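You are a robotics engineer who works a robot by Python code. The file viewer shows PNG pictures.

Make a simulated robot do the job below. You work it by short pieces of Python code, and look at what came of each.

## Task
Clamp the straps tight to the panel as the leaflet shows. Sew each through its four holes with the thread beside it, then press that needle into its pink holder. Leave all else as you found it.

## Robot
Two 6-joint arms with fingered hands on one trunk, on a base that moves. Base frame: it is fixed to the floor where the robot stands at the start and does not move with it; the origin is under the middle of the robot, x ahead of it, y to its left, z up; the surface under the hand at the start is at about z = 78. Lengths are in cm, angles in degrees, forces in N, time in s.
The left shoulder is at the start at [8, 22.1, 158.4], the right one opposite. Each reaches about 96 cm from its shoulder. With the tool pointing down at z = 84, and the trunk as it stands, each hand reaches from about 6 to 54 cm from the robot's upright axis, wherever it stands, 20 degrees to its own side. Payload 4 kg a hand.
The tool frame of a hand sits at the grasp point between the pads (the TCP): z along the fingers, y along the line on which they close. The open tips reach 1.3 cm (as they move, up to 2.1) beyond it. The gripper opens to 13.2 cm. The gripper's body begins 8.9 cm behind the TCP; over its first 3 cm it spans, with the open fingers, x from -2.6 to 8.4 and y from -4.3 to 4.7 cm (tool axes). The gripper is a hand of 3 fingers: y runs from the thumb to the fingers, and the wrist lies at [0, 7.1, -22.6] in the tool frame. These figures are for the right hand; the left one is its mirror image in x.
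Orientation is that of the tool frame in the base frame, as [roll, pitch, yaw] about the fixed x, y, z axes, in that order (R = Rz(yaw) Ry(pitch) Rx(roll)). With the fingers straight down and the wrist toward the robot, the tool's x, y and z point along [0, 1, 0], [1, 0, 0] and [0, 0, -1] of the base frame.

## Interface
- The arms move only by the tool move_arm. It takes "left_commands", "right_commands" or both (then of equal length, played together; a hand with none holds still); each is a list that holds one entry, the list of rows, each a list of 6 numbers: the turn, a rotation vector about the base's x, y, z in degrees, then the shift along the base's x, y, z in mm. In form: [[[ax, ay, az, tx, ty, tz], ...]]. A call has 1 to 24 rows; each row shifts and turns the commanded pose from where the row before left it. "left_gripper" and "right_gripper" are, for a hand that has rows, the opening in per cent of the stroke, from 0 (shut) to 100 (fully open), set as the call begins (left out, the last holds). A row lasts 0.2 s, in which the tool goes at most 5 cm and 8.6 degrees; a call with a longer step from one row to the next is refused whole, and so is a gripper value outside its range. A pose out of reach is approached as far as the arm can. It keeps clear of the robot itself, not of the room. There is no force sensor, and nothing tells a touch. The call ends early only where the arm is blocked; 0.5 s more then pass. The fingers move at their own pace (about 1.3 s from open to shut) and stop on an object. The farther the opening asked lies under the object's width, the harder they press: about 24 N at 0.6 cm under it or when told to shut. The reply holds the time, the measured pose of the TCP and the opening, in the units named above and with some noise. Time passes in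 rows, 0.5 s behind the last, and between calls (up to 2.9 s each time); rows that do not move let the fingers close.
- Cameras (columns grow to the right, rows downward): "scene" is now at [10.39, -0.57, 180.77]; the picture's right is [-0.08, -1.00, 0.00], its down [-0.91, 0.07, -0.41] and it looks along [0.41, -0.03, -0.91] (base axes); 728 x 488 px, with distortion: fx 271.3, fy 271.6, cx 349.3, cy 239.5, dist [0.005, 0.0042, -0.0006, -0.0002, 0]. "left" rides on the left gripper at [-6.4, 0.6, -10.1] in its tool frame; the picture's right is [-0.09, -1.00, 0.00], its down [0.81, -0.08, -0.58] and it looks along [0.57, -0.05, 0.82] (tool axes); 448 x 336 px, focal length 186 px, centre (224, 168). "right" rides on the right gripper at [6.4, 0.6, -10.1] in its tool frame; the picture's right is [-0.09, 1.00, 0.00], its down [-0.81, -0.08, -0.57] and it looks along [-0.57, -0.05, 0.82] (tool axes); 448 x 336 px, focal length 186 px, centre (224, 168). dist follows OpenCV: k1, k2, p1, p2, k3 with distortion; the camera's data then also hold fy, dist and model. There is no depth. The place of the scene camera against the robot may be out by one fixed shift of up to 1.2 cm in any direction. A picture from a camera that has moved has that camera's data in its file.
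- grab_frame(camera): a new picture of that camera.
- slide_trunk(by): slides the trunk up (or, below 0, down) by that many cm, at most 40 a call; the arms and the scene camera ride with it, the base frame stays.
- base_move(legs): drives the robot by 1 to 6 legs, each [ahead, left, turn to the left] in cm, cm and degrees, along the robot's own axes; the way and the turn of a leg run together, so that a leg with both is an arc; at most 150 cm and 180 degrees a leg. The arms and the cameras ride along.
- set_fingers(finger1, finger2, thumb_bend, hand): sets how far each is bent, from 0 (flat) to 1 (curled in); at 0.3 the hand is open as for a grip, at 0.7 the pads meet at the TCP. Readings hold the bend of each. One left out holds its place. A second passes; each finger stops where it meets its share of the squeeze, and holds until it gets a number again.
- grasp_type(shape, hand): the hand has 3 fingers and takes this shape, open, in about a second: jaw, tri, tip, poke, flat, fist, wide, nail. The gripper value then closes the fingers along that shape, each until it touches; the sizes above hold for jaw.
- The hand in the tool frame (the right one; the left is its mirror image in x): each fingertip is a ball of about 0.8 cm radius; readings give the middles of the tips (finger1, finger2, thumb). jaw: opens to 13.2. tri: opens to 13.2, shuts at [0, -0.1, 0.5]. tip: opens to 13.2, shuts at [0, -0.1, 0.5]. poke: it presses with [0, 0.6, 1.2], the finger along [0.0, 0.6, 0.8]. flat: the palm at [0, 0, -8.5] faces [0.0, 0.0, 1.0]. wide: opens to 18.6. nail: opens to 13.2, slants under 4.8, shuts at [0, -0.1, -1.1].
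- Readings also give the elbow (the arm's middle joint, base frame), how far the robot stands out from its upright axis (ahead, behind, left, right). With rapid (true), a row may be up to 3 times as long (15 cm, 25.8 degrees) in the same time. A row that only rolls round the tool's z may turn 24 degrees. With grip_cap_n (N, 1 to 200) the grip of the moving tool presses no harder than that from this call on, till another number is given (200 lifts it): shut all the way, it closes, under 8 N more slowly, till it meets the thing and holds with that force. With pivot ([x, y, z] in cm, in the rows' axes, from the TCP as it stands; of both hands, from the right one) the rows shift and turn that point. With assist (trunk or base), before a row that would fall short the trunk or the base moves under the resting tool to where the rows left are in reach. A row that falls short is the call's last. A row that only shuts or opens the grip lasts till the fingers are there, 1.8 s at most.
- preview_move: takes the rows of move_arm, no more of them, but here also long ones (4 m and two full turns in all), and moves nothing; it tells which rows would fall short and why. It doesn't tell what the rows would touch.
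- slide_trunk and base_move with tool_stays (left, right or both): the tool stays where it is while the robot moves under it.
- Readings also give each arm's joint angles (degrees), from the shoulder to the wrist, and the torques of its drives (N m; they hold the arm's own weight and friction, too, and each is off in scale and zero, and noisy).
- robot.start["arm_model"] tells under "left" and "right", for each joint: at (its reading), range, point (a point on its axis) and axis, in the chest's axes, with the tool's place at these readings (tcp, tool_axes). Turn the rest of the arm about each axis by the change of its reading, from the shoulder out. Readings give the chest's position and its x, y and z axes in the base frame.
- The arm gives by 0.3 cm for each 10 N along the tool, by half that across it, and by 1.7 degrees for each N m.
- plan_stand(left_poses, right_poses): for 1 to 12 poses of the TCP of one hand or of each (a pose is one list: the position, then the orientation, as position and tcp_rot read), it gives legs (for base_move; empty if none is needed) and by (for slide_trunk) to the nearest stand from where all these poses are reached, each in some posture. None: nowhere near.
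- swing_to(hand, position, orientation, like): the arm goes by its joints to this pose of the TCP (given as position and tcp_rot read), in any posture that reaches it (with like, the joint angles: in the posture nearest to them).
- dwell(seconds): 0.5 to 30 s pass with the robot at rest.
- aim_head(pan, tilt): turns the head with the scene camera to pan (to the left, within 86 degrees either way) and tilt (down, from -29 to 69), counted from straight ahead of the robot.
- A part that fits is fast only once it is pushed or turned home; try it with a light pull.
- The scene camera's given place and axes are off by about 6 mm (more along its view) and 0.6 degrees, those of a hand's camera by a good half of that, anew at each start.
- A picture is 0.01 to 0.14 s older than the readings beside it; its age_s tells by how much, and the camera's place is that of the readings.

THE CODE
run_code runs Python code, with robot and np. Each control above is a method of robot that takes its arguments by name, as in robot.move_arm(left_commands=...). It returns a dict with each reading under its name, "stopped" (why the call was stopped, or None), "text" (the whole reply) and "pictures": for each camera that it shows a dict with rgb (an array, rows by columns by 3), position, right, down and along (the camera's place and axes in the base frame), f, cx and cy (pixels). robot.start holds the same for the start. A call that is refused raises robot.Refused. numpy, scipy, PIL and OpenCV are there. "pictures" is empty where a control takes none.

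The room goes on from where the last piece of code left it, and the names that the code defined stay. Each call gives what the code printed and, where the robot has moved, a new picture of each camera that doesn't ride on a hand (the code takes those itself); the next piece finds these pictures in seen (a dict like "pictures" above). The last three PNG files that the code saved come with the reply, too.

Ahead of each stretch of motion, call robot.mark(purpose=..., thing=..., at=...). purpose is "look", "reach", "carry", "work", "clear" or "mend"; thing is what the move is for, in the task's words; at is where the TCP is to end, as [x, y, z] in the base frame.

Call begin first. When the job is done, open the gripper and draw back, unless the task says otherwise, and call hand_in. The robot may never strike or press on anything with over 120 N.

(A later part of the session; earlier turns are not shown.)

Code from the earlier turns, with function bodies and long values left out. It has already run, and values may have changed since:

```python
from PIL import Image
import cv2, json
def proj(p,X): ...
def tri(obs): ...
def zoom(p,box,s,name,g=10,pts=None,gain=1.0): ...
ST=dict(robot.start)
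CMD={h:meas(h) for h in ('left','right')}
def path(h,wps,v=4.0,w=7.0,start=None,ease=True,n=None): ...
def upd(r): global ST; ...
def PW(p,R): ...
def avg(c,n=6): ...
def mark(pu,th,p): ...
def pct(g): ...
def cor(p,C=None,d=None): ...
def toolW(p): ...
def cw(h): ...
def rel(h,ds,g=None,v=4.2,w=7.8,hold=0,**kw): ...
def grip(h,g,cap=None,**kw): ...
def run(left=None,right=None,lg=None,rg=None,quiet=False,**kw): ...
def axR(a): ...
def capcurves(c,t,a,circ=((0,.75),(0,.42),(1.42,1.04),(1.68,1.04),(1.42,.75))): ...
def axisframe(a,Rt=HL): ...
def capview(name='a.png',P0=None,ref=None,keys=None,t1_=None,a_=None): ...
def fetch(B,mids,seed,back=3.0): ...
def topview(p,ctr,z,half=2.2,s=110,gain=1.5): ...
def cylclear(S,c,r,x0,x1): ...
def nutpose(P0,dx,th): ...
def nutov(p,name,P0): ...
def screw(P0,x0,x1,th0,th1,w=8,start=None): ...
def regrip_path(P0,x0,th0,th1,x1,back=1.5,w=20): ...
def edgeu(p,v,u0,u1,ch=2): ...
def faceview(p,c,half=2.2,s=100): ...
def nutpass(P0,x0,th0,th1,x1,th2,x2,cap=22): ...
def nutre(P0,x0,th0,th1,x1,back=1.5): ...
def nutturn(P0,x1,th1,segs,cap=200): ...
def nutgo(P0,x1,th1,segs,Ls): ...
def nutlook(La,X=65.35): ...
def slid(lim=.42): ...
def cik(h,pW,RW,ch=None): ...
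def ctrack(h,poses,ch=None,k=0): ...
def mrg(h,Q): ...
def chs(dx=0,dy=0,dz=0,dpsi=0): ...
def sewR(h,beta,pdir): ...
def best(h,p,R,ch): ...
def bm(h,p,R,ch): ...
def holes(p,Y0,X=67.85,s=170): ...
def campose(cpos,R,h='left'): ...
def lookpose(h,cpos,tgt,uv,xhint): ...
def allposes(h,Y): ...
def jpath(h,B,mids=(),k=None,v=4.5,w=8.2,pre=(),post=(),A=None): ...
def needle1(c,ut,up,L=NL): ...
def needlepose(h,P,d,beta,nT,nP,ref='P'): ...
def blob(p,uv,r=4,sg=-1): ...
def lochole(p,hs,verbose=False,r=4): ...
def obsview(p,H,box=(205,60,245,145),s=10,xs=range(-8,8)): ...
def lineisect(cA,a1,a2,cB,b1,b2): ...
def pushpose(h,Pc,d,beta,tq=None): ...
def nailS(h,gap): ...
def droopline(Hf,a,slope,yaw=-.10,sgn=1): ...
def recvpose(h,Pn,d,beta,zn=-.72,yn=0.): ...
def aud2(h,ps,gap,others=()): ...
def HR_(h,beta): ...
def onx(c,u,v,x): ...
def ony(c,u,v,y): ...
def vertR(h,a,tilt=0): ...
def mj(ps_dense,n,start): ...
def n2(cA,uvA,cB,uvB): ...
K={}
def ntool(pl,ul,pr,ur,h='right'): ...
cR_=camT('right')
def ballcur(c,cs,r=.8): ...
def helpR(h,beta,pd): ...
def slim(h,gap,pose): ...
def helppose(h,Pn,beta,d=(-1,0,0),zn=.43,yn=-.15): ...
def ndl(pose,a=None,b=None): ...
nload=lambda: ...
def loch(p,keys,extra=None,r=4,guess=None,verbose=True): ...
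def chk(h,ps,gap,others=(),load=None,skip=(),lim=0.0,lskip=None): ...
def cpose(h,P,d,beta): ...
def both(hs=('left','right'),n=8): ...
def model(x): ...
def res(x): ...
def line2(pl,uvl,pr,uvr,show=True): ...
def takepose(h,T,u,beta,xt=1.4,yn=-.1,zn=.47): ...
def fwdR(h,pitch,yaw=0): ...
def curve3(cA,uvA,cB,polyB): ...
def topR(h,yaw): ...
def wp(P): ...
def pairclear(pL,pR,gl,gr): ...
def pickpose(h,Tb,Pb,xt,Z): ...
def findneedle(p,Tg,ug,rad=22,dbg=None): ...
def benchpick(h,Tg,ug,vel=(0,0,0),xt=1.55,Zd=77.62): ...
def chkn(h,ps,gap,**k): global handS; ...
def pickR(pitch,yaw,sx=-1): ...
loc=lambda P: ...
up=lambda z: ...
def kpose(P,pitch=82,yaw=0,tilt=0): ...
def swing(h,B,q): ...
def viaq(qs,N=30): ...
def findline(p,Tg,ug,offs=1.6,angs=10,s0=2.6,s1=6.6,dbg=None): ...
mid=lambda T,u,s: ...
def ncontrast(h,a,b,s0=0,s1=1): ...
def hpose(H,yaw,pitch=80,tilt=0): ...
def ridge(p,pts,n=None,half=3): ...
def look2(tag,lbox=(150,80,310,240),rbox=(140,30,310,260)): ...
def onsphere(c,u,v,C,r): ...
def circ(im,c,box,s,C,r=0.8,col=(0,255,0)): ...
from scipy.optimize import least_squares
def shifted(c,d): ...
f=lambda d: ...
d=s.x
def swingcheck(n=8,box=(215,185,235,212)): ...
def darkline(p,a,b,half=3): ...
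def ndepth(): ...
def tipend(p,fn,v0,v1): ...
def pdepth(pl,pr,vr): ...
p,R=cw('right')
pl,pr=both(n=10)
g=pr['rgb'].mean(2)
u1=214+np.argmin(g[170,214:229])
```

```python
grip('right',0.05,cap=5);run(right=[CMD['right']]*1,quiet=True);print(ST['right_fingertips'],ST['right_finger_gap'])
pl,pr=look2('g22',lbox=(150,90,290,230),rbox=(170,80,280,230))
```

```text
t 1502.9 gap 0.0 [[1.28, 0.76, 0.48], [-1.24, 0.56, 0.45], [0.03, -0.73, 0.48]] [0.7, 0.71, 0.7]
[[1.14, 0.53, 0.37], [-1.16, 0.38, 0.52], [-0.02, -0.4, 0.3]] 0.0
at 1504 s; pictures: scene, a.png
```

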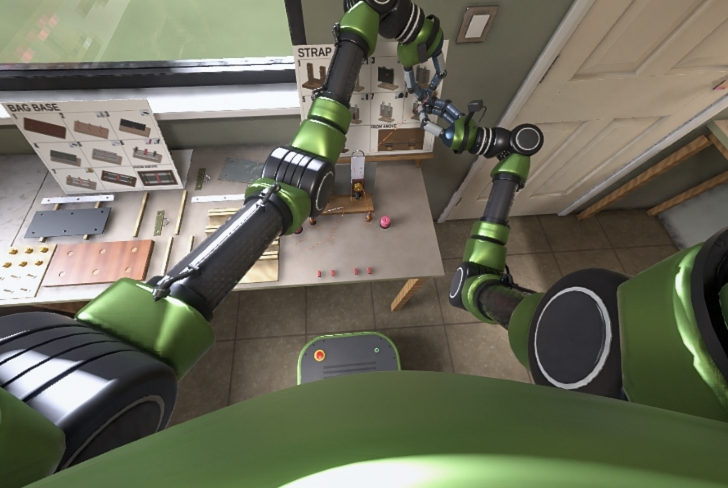

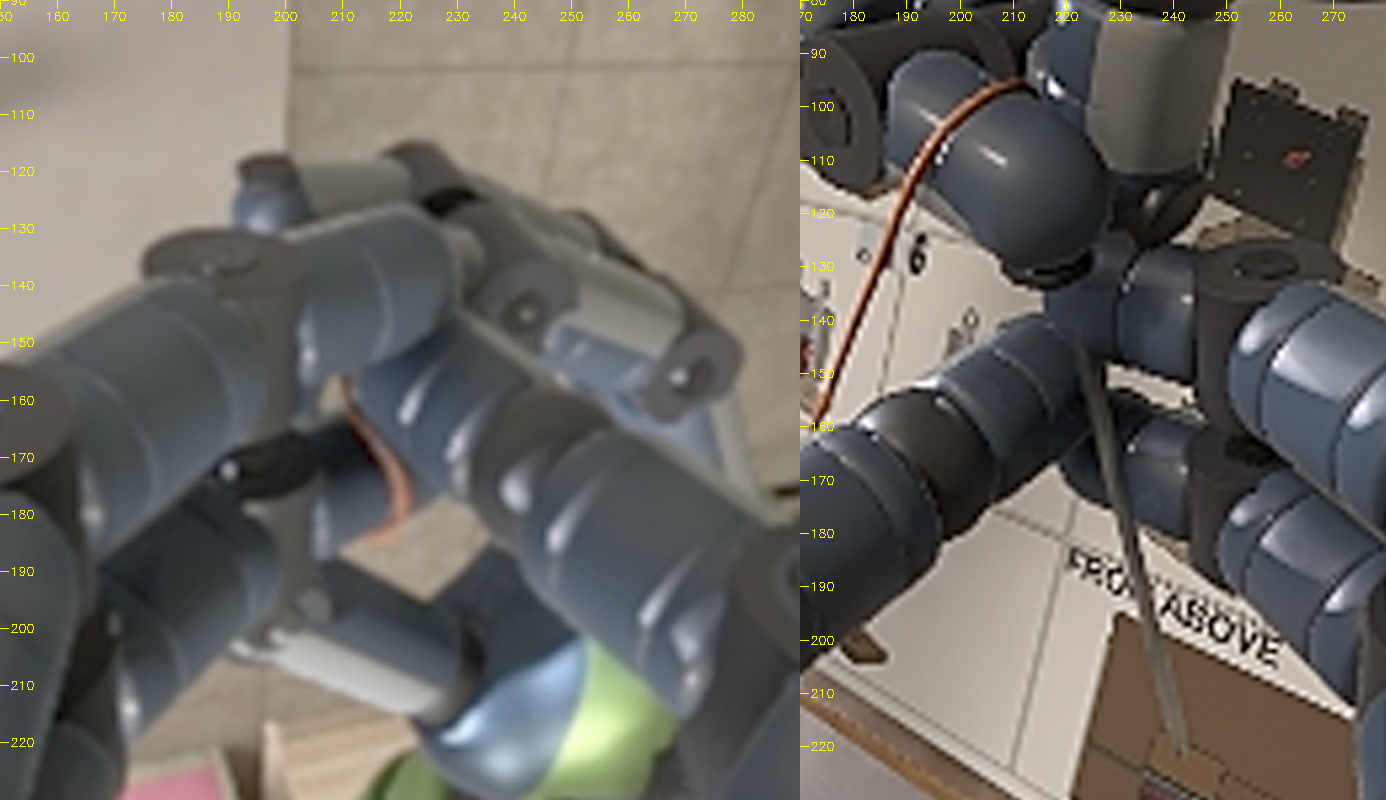

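```python
mark('mend','right needle: draw it clear of the left fingertips',cw('right')[0]+[0,0,-1.4])
run(left=[CMD['left']]*2,grip_cap_n=2.5,lg=0,quiet=True);print(ST['left_fingertips'])
rel('right',[(0,0,-1.4)],v=0.35,quiet=True);print(ST['left_fingertips'],ST['right_fingertips'])
pl,pr=look2('g23',lbox=(150,90,290,230),rbox=(170,70,280,230))
```

```text
[[-1.22, 0.21, 0.58], [1.15, -0.13, 0.49], [-0.01, -0.3, 0.35]]
[[-1.22, 0.21, 0.58], [1.15, -0.13, 0.49], [-0.01, -0.46, 0.43]] [[1.14, 0.53, 0.37], [-1.16, 0.38, 0.52], [-0.02, -0.4, 0.3]]
at 1506 s; pictures: scene, a.png
```

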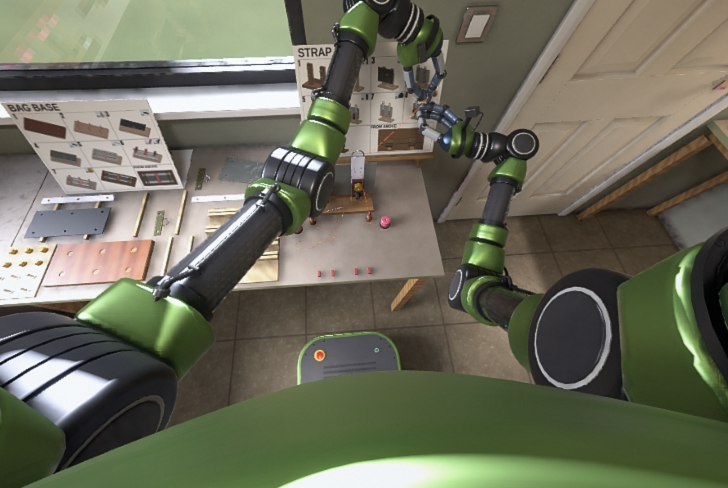

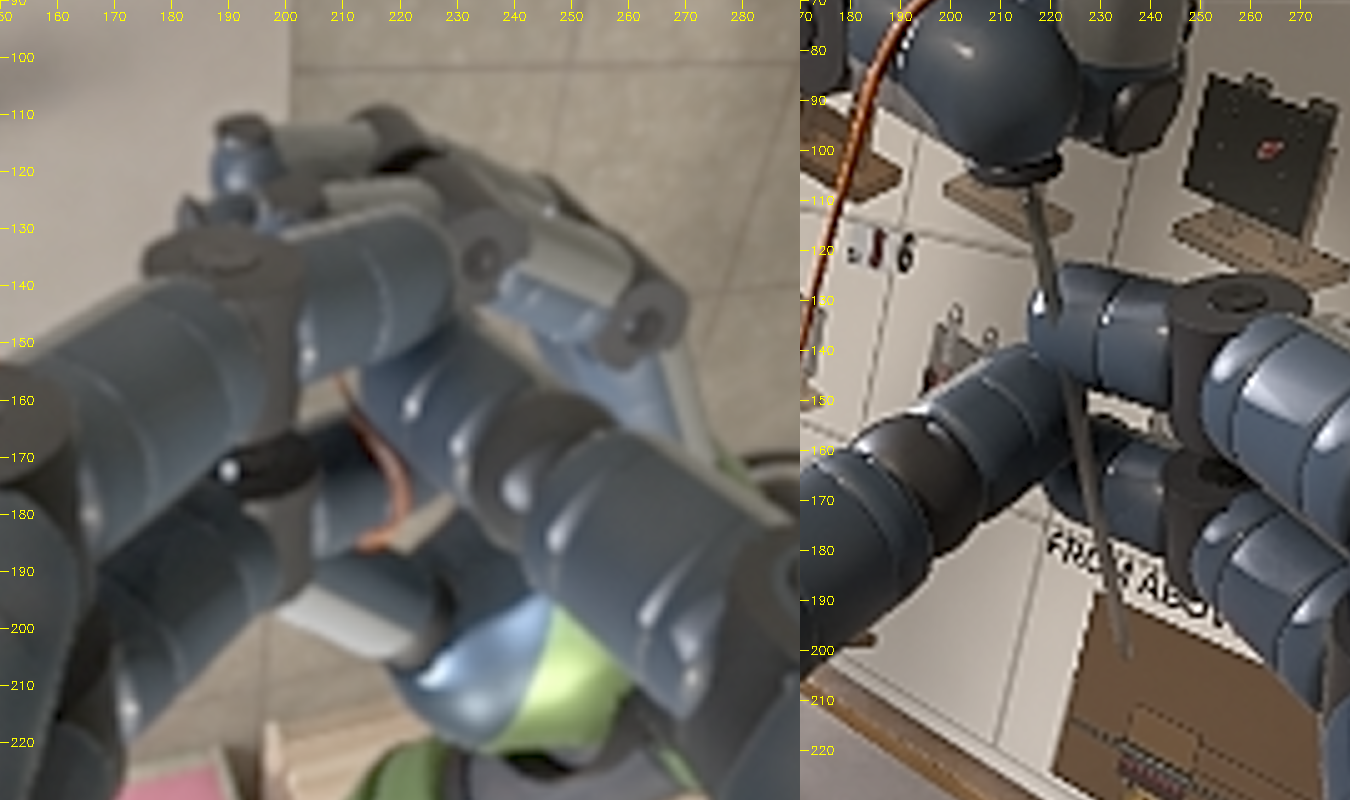

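```python
ks=list(K.keys());print(len(ks))
for k in ks[-150:]:
    p=K[k]
    try:
        if p['cam']=='right':
            t,R=toolW(p)
            if R[2,0]>0.9 or (t[0]>69 and t[2]>97): print(k,t.round(1),R[:,0].round(2))
    except Exception as e: pass
```

```text
126
a13 [ 64.2 -17.8  88.6] [0.07 0.01 1.  ]
a14 [ 65.1 -17.7  88.5] [0.07 0.01 1.  ]
a15 [ 65.1 -17.7  88.6] [0.07 0.01 1.  ]
a16 [ 65.  -17.7  88.6] [-0.05  0.    1.  ]
a17 [ 65.  -17.7  88.6] [-0.05  0.    1.  ]
a18 [ 61.  -21.2  90.4] [0.09 0.02 1.  ]
a20 [ 64.2 -17.3  88.6] [ 0.02 -0.    1.  ]
a21 [ 65.3 -17.   88.9] [0.02 0.   1.  ]
a22 [ 62.9 -17.2  89.5] [ 0.17 -0.01  0.99]
a23 [ 62.2 -20.6  89.4] [0.1  0.02 0.99]
a24 [ 64.8 -20.4  89.6] [0.03 0.01 1.  ]
a25 [ 65.8 -21.2  89.6] [0.03 0.01 1.  ]
a26 [ 65.4 -21.2  89.6] [0.03 0.01 1.  ]
a27 [ 63.6 -22.1  88.6] [0.03 0.01 1.  ]
f1r [ 61.6 -20.7  96.9] [0.24 0.1  0.97]
f7r [ 61.8 -20.8  96.7] [0.24 0.09 0.97]
f8r [ 63.5 -18.5  96.5] [-0.  0.  1.]
f9r [ 65.1 -18.7  96.5] [0. 0. 1.]
f10r [ 66.4 -18.6  96.5] [-0.   -0.01  1.  ]
f11r [ 66.4 -18.5  96.5] [ 0.   -0.01  1.  ]
f12r [ 65.2 -18.9  96.5] [ 0.   -0.01  1.  ]
f13r [ 62.9 -19.5  94.4] [ 0.   -0.01  1.  ]
f14r [ 62.6 -21.   93.6] [0.09 0.03 1.  ]
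f15r [ 62.6 -21.1  93.6] [0.09 0.02 1.  ]
f16r [ 66.2 -18.5  96.5] [ 0.17 -0.    0.98]
f17r [ 66.1 -18.7  96.4] [ 0.17 -0.    0.99]
f18r [ 63.6 -17.6  95.6] [0.17 0.   0.98]
g1r [ 61.7 -16.9  98.2] [ 0.17 -0.    0.99]
g2r [ 66.1 -17.5  98.6] [ 0.17 -0.    0.98]
g9r [ 62.3 -17.   96.5] [0.17 0.   0.98]
g10r [ 62.3 -17.1  96.5] [0.17 0.   0.98]
g11r [ 62.3 -17.1  96.4] [0.17 0.   0.98]
g12r [ 62.3 -17.1  96.4] [ 0.17 -0.    0.98]
g13r [ 67.  -37.9 116. ] [-0.01 -0.    1.  ]
g14r [ 67.  -37.9 115.9] [-0.01 -0.    1.  ]
g15r [ 71.2 -34.6 116.2] [-0. -0.  1.]
g16r [ 71.4 -34.5 116.4] [-0. -0.  1.]
g17r [ 71.5 -34.6 116.7] [-0. -0.  1.]
g18r [ 71.3 -34.6 116.2] [-0. -0.  1.]
g19r [ 71.7 -34.5 116.1] [-0. -0.  1.]
g20r [ 71.7 -34.5 116.1] [-0. -0.  1.]
g21r [ 71.8 -34.1 116.2] [-0. -0.  1.]
g22r [ 71.6 -34.4 116.2] [-0. -0.  1.]
g23r [ 71.5 -34.4 114.7] [-0. -0.  1.]
at 1506 s; pictures: none, as the robot has not moved
```

```python
run(left=[CMD['left']],grip_cap_n=7,lg=0,quiet=True)
p,R=cw('right')
ps=[CMD['right']]*2+path('right',[PW(p+[0,0,1.45]-0.1*R[:,2],R)],v=0.5)
run(right=ps+[ps[-1]]*3,rg=pct(0.9),grip_cap_n=5,quiet=True);print(ST['right_fingertips'],ST['right_bend'])
pl,pr=both(n=10)
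a=zoom(pr,(215,185,240,210),24,None,g=5,gain=1.4);b=zoom(pr,(170,80,280,230),4,None,gain=1.4);Image.fromarray(np.hstack([a,b])).save('a.png')
for vr in (200,202): pdepth(pl,pr,vr)
```

```text
[[1.2, 1.27, 0.48], [-1.17, 1.21, 0.5], [-0.17, -1.25, 0.42]] [0.67, 0.68, 0.67]
[184.3 113.8] [224.3 200. ] [[-0.8, 0.7], [1.3, 0.0]] [-4.85 -0.14  0.54] up [1.   0.   0.01]
[184.3 113.8] [224.5 202. ] [[-0.8, 0.7], [1.2, 0.0]] [-5.01 -0.15  0.47] up [1.   0.   0.01]
at 1513 s; pictures: scene, a.png
```

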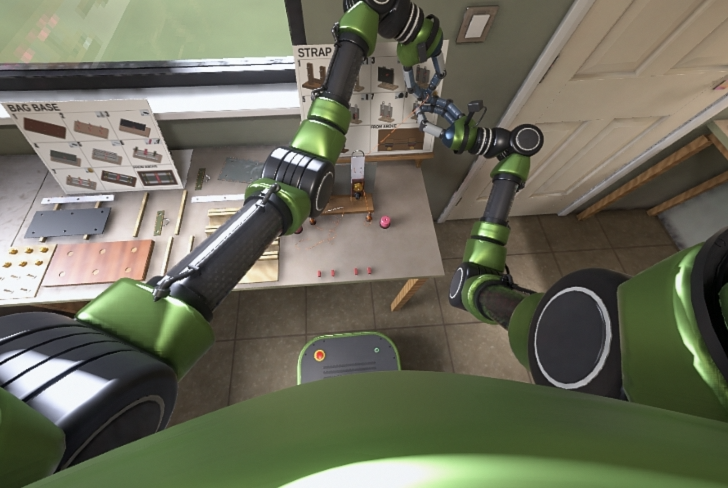

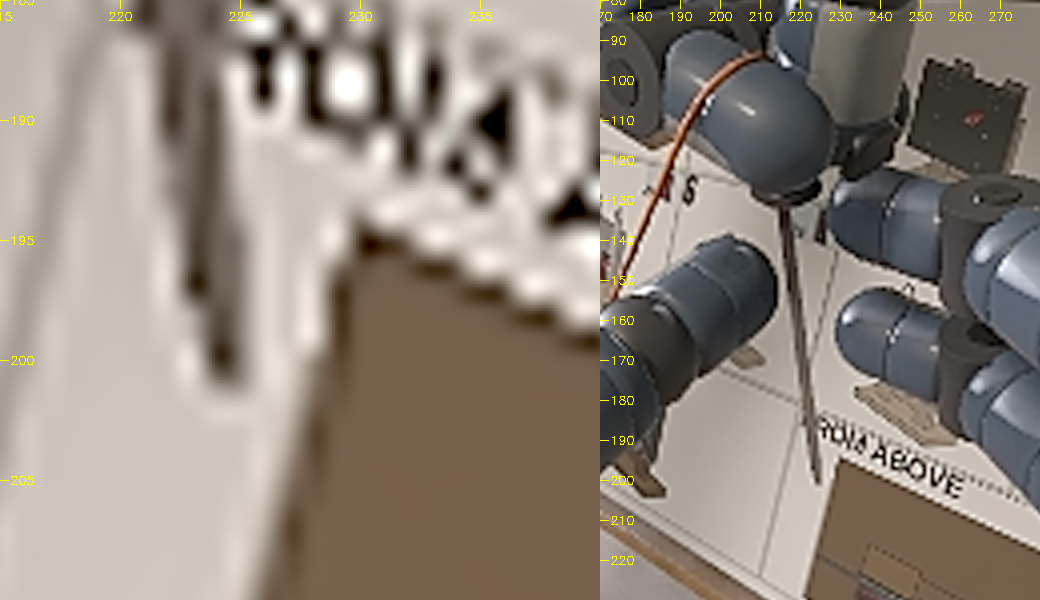

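```python
p,R=cw('right')
run(right=[PW(p+0.1*R[:,2]-0.2*R[:,1]+[0,0,0.1],R)]*2,quiet=True)
pr=avg('right',3);zoom(pr,(170,80,280,230),5,'b.png',g=10,gain=1.5)
r=upd(robot.set_fingers(finger1=0.7,finger2=0.7,thumb_bend=0.7,hand='right'));print(ST['right_fingertips'],ST['right_bend'],ST['right_finger_gap'])
pl,pr=look2('g24',lbox=(150,90,290,230),rbox=(170,70,280,230))
```

```text
[[1.24, 0.86, 0.56], [-1.18, 0.88, 0.51], [0.0, -0.99, 0.43]] [0.69, 0.7, 0.7] 0.68
at 1518 s; pictures: scene, b.png, a.png
```

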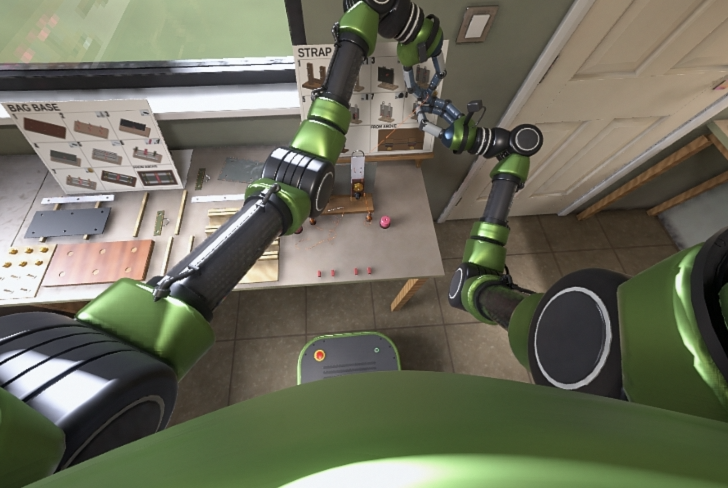

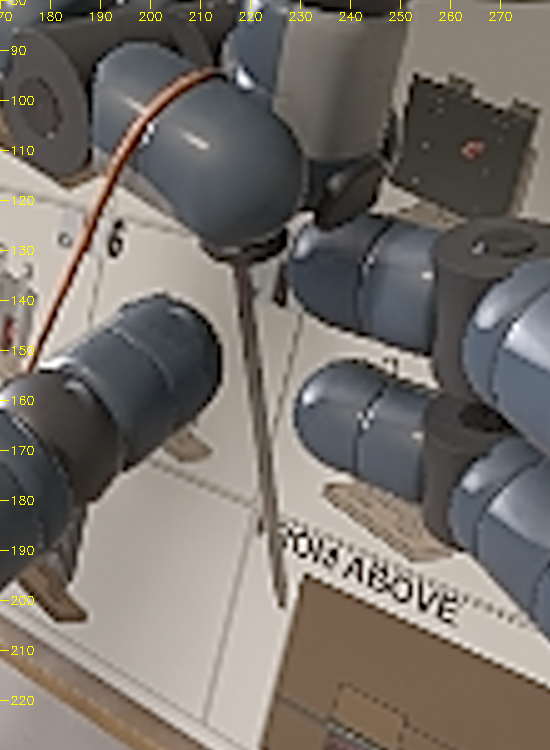

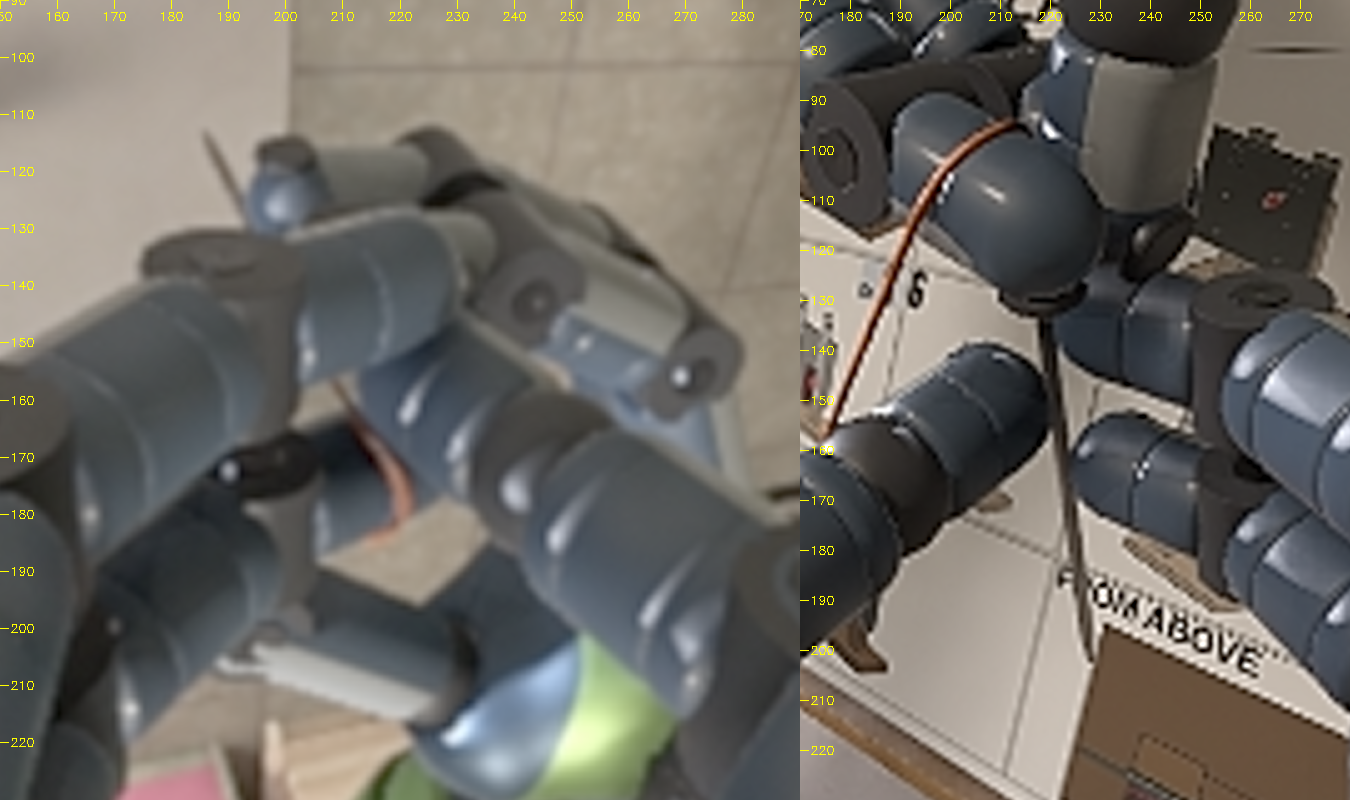

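```python
r=upd(robot.set_fingers(finger1=0.708,finger2=0.708,thumb_bend=0.708,hand='right'));print(ST['right_fingertips'],ST['right_bend'],ST['right_finger_gap'])
pl,pr=look2('g25',lbox=(150,90,290,230),rbox=(170,70,280,230))
```

```text
[[1.25, 0.86, 0.42], [-1.18, 0.88, 0.51], [0.0, -0.99, 0.43]] [0.7, 0.7, 0.7] 0.61
at 1522 s; pictures: scene, a.png
```

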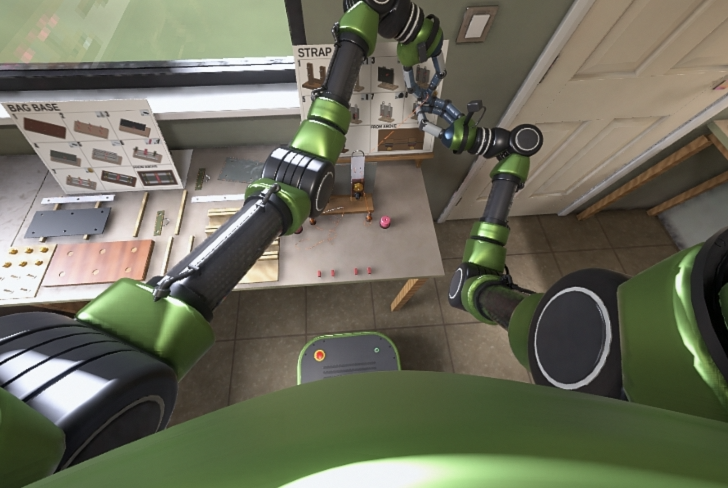

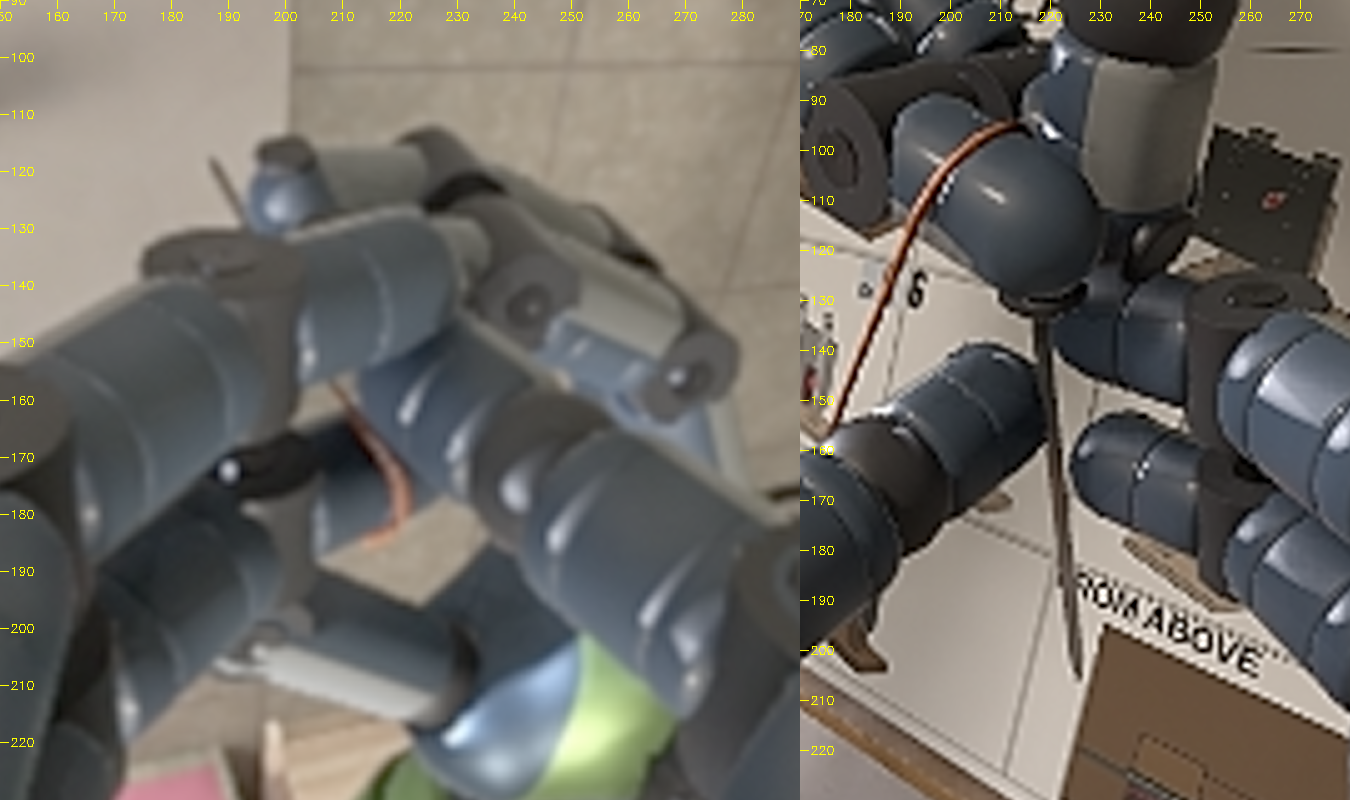

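```python
dv=np.array([-0.15,1.25,-1.55])
pL=path('left',[PW(cw('left')[0]+dv,cw('left')[1])],n=5);pR=path('right',[PW(cw('right')[0]+dv,cw('right')[1])],n=5)
run(left=pL,right=pR,quiet=True)
r=upd(robot.set_fingers(thumb_bend=0.68,hand='left'));print(ST['left_fingertips'],ST['right_fingertips'])
pl,pr=look2('g26',lbox=(150,90,290,230),rbox=(170,70,280,230));Image.open('a.png').save('b.png')
rel('right',[(0,0,-1.7)],v=0.4,quiet=True);print(ST['left_fingertips'],ST['right_fingertips'])
pl,pr=look2('g27',lbox=(150,90,290,230),rbox=(170,55,280,230))
```

```text
[[-1.18, -0.12, 0.4], [1.21, -0.36, 0.45], [0.05, -1.16, 0.47]] [[1.24, 0.71, 0.49], [-1.18, 0.88, 0.51], [0.0, -0.99, 0.43]]
[[-1.16, -0.25, 0.38], [1.21, -0.36, 0.45], [-0.04, -1.26, 0.4]] [[1.24, 0.71, 0.49], [-1.18, 0.88, 0.51], [0.0, -0.99, 0.43]]
at 1530 s; pictures: scene, b.png, a.png
```

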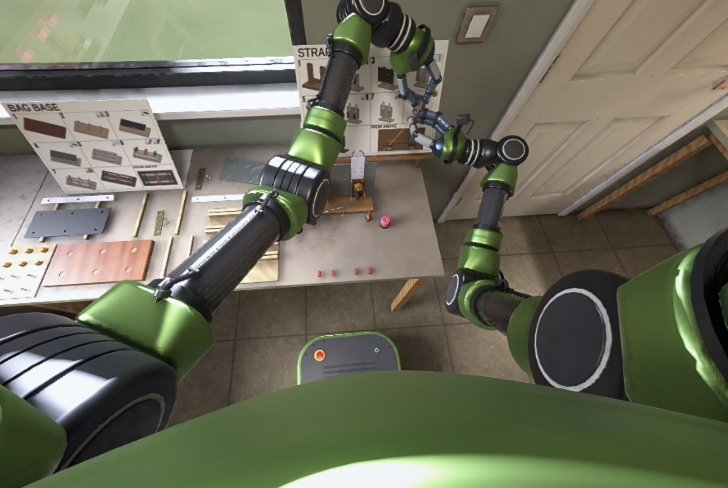

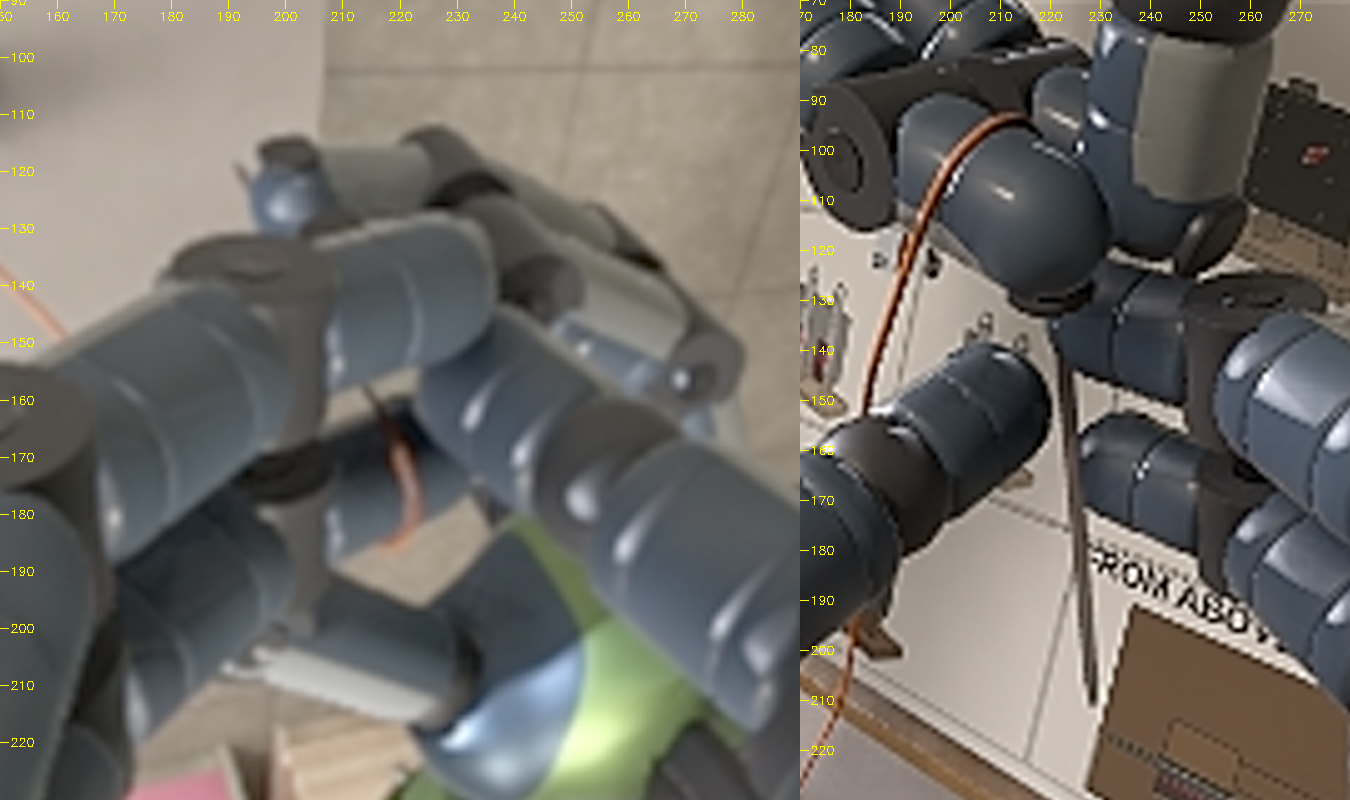

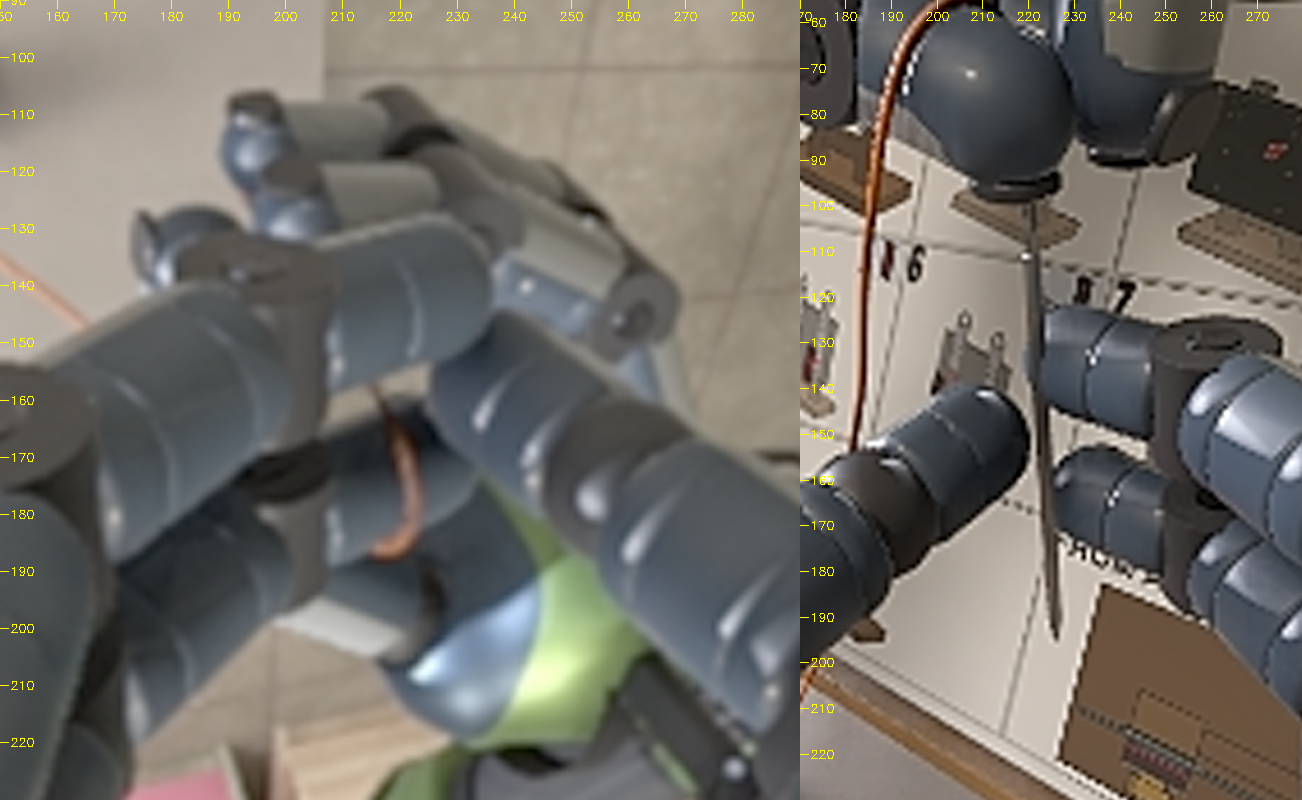

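```python
grip('right',1.2,cap=5);run(right=[CMD['right']]*4,quiet=True)
pl,pr=look2('g28',lbox=(150,90,290,230),rbox=(170,55,280,230))
```

```text
t 1533.8 gap 1.18 [[1.19, 1.45, 0.52], [-1.14, 1.29, 0.55], [-0.05, -1.55, 0.39]] [0.66, 0.67, 0.66]
at 1535 s; pictures: scene, a.png
```

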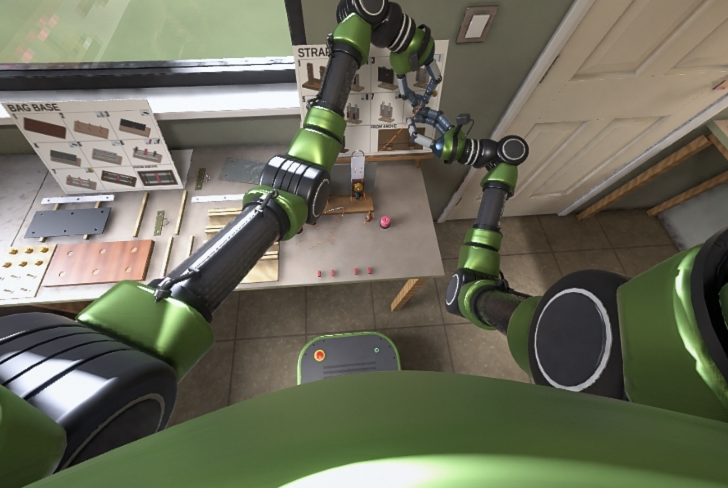

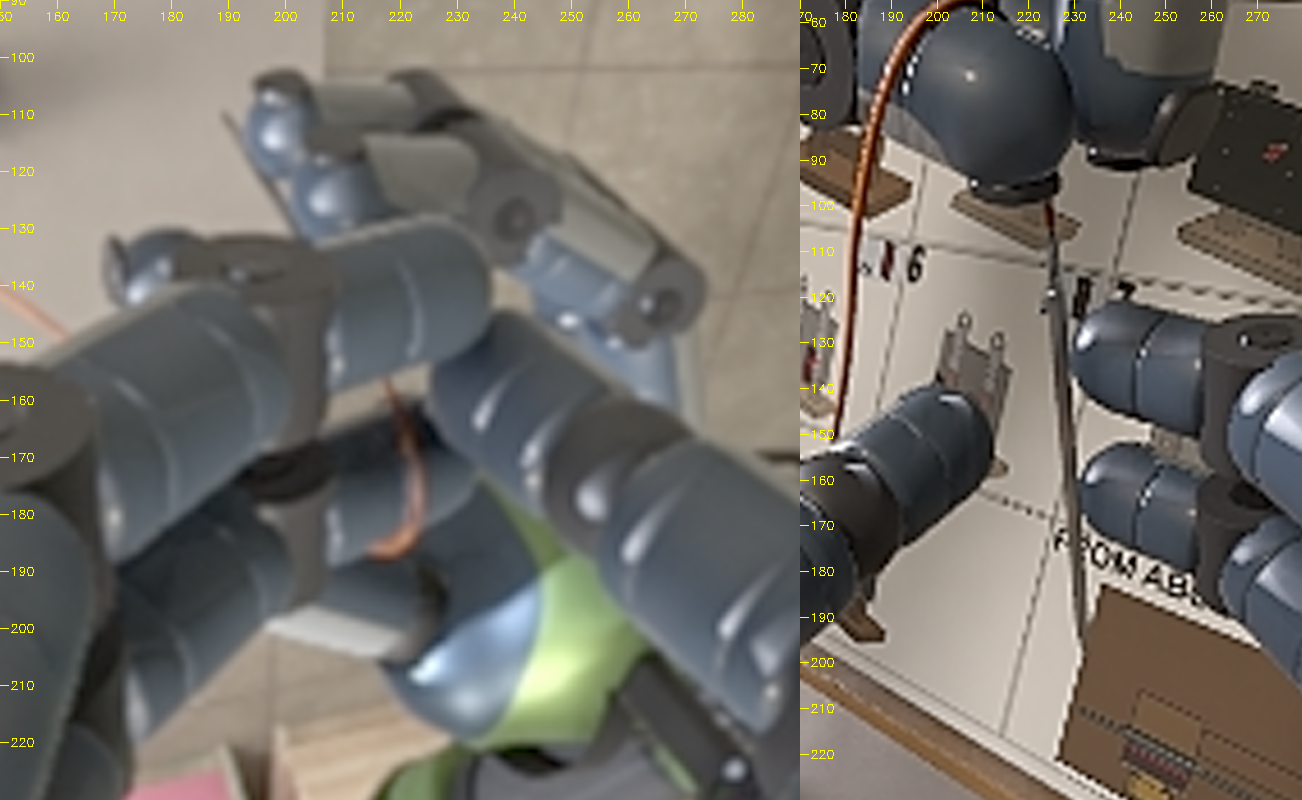

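```python
pl,pr=both(n=12)
cl,cr=cor(pl),cor(pr);t,R=toolW(pr);tips=t+np.array(ST['right_fingertips'])@R.T;tl,Rl=toolW(pl);tipsL=tl+np.array(ST['left_fingertips'])@Rl.T
a=zoom(pl,(180,98,225,143),14,None,g=5,gain=1.3);b=zoom(pr,(210,85,245,130),14,None,g=5,gain=1.5);c_=zoom(pr,(220,160,245,205),14,None,g=5,gain=1.4)
for C in tips[:2]: circ(a,shifted(cl,d),(180,98),14,C)
Image.fromarray(np.hstack([a,b,c_])).save('a.png')
Q,e=tri([(shifted(cl,d),189,109.5),(cr,231.8,193.5)]);print(e,R.T@(Q-t),Q);print([R.T@(x+d-t) for x in tipsL])
print(proj(cr,Q+[0,0,7.25]))
```

```text
[[-1.0, 0.9], [1.7, -0.0]] [-3.78  0.58  0.14] [ 71.64 -33.41 109.29]
[array([4.81, 1.74, 1.02]), array([ 4.91,  0.37, -0.92]), array([ 5.23,  1.8 , -0.43])]
[225.25  99.46]
at 1538 s; pictures: a.png
```

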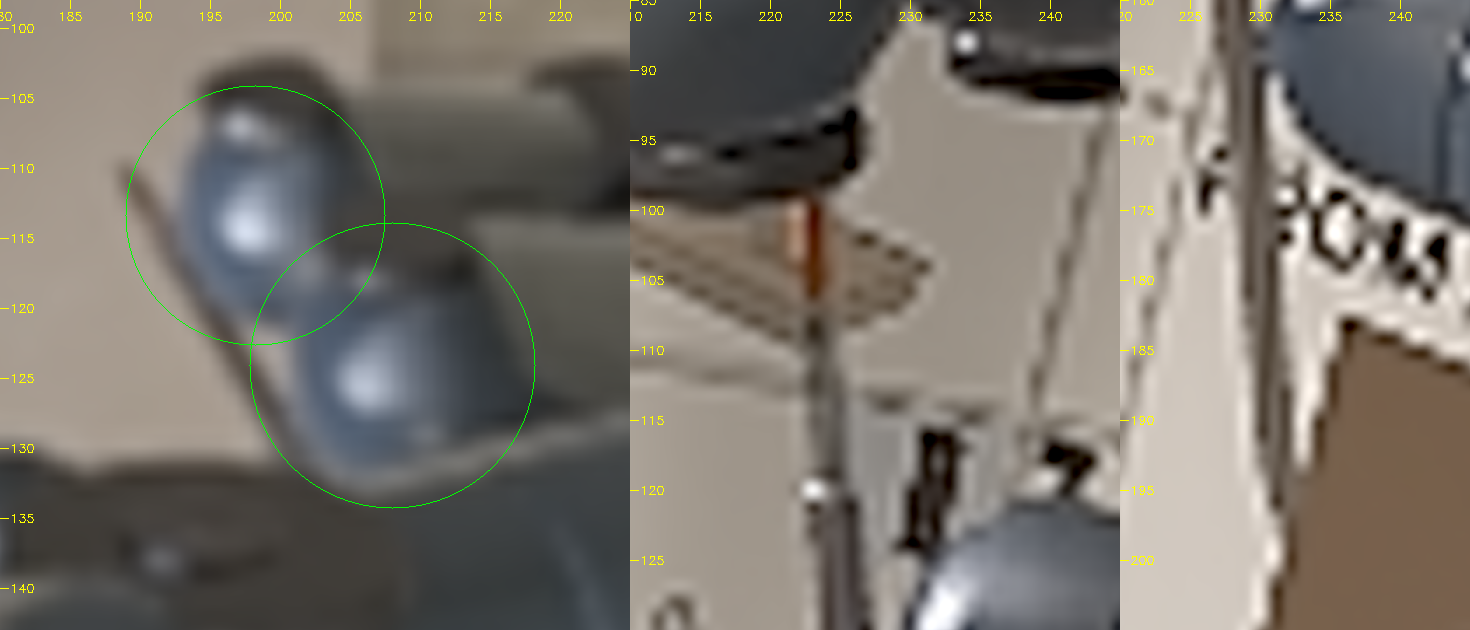

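```python
print(needle1(cR_,(223.3,107),(231.3,198)))
f=lambda dd:np.r_[proj(shifted(cl,dd),tips[1])-[201.7,113.2],proj(shifted(cl,dd),tips[0])[0]-211,dd*1.0]
s=least_squares(f,np.zeros(3));d=s.x;print(d,f(d))
Q,e=tri([(shifted(cl,d),188.7,109.3),(cr,231.3,198)]);print(e,R.T@(Q-t),proj(cr,Q+[0,0,7.25]))
```

```text
(array([3.09, 0.43, 0.03]), array([-4.16,  0.37,  0.03]))
[0.1  0.15 0.14] [-0.36  0.    0.32  0.1   0.15  0.14]
[[-0.3, 0.2], [0.5, -0.0]] [-4.25  0.41  0.13] [223.07 108.09]
at 1538 s; pictures: none, as the robot has not moved
```

```python
p,R=cw('right')
run(right=path('right',[PW(p+R@np.array([1.5,0.47,-0.36]),R)],v=0.6)+[PW(p+R@np.array([1.5,0.47,-0.36]),R)],quiet=True)
def plumb(tag=None):
    pl,pr=both(n=12)
    a=zoom(pr,(208,108,238,148),16,None,g=5,gain=1.7);b=zoom(pr,(212,180,242,220),16,None,g=5,gain=1.4);c_=zoom(pl,(180,98,220,138),16,None,g=5,gain=1.3)
    Image.fromarray(np.hstack([a,b,c_])).save('a.png');return pl,pr
pl,pr=plumb();print(ST['right_fingertips'])
print(proj(cR_,[[1.55,-.05,.42],[-5.7,-.05,.42]]))
```

```text
[[1.19, 1.45, 0.52], [-1.14, 1.29, 0.55], [-0.05, -1.55, 0.39]]
[[218.22 129.94]
 [227.53 207.96]]
at 1543 s; pictures: scene, a.png
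```

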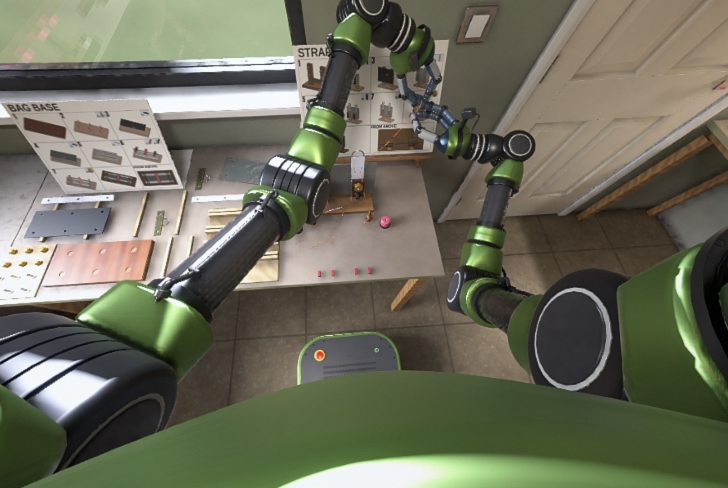

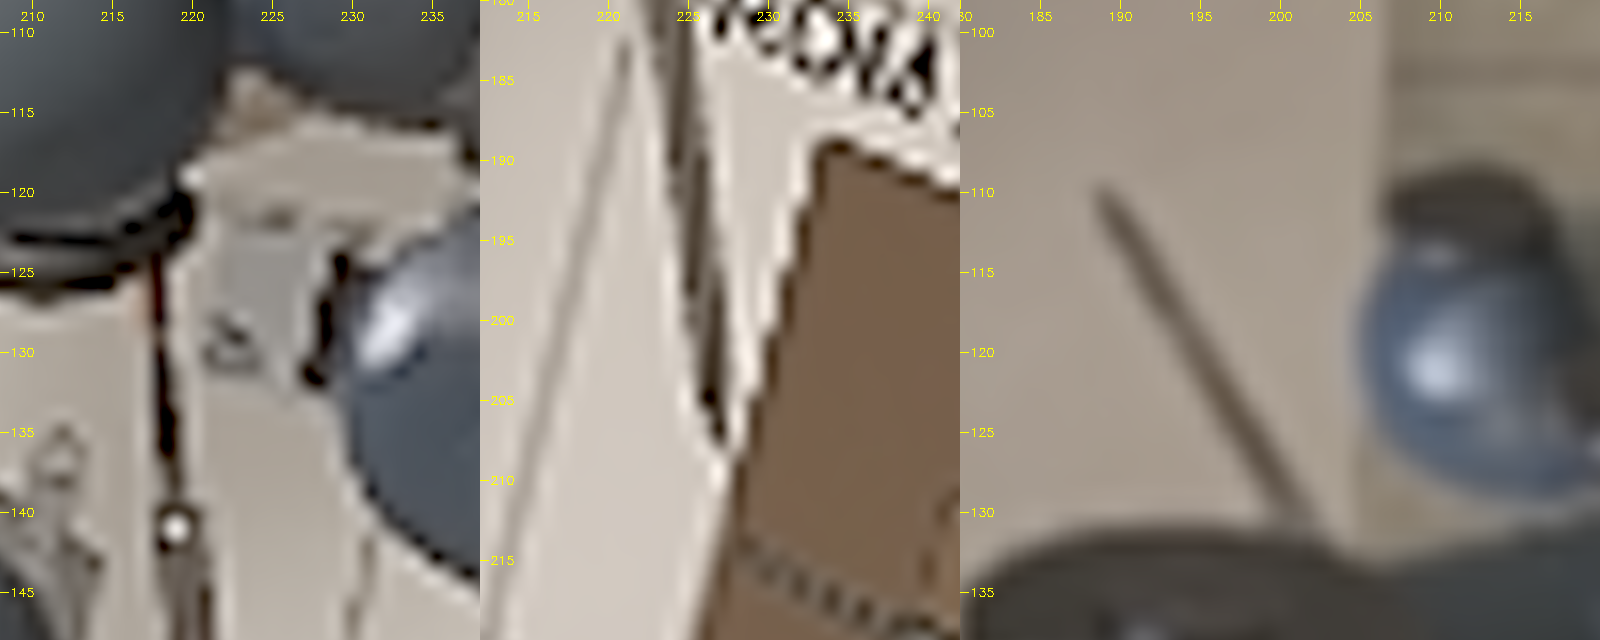

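```python
print(needle1(cR_,(217.9,129),(227,208)))
grip('right',0,cap=5);run(right=[CMD['right']]*2,quiet=True);print(ST['right_fingertips'],ST['right_finger_gap'])
pl,pr=look2('g29',lbox=(150,90,290,230),rbox=(170,80,280,230))
```

```text
(array([ 1.66, -0.05,  0.32]), array([-5.59, -0.09,  0.32]))
t 1546.8 gap 0.0 [[1.17, 0.46, 0.47], [-1.2, 0.54, 0.49], [0.08, -0.41, 0.41]] [0.71, 0.71, 0.7]
[[1.17, 0.46, 0.47], [-1.2, 0.54, 0.49], [0.08, -0.41, 0.41]] 0.0
at 1547 s; pictures: scene, a.png
```

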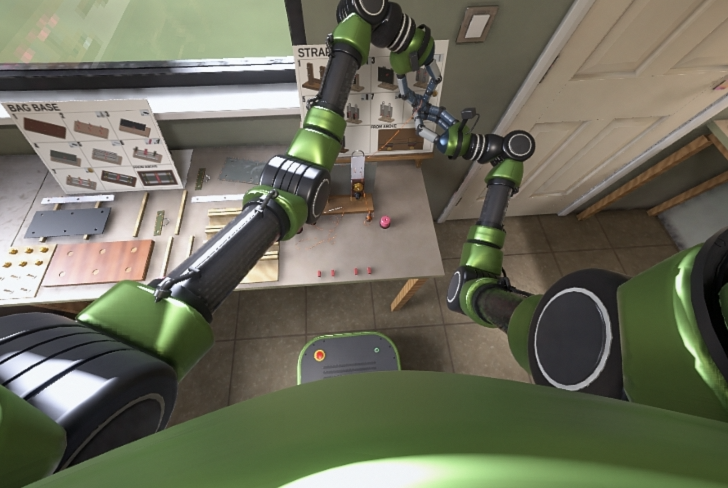

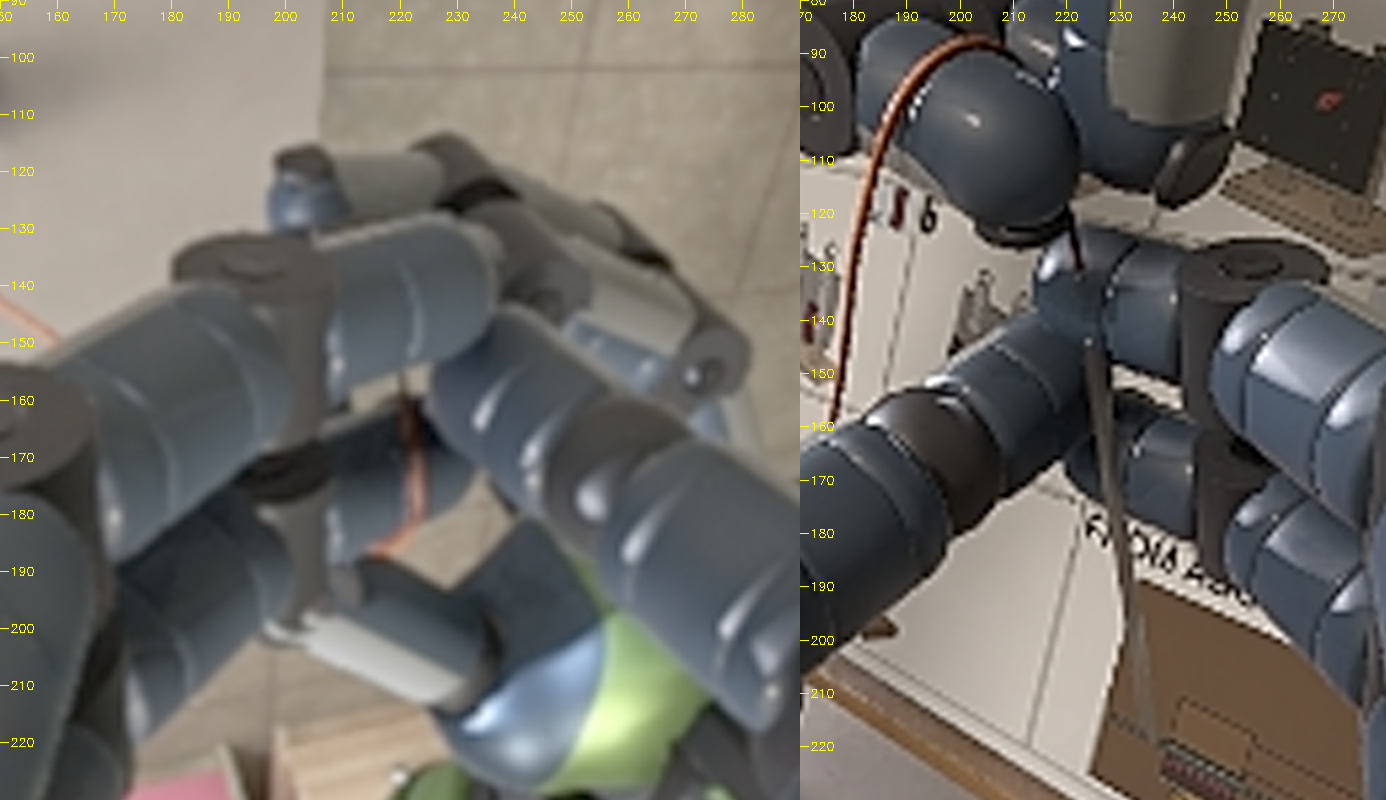

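```python
p,R=cw('right')
grip('right',0.9,cap=5)
run(right=[PW(p+R@np.array([0.0,0,-0.13]),R)]*8,quiet=True)
pl,pr=plumb();print(ST['right_fingertips'])
print(proj(cR_,[[1.6,-.05,.45],[-5.65,-.05,.45]]))
```

```text
t 1551.3 gap 1.04 [[1.21, 1.23, 0.52], [-1.17, 1.26, 0.48], [0.03, -1.44, 0.37]] [0.67, 0.68, 0.67]
[[1.2, 1.28, 0.5], [-1.17, 1.26, 0.48], [0.03, -1.44, 0.37]]
[[218.14 129.02]
 [227.48 207.3 ]]
at 1554 s; pictures: scene, a.png
```

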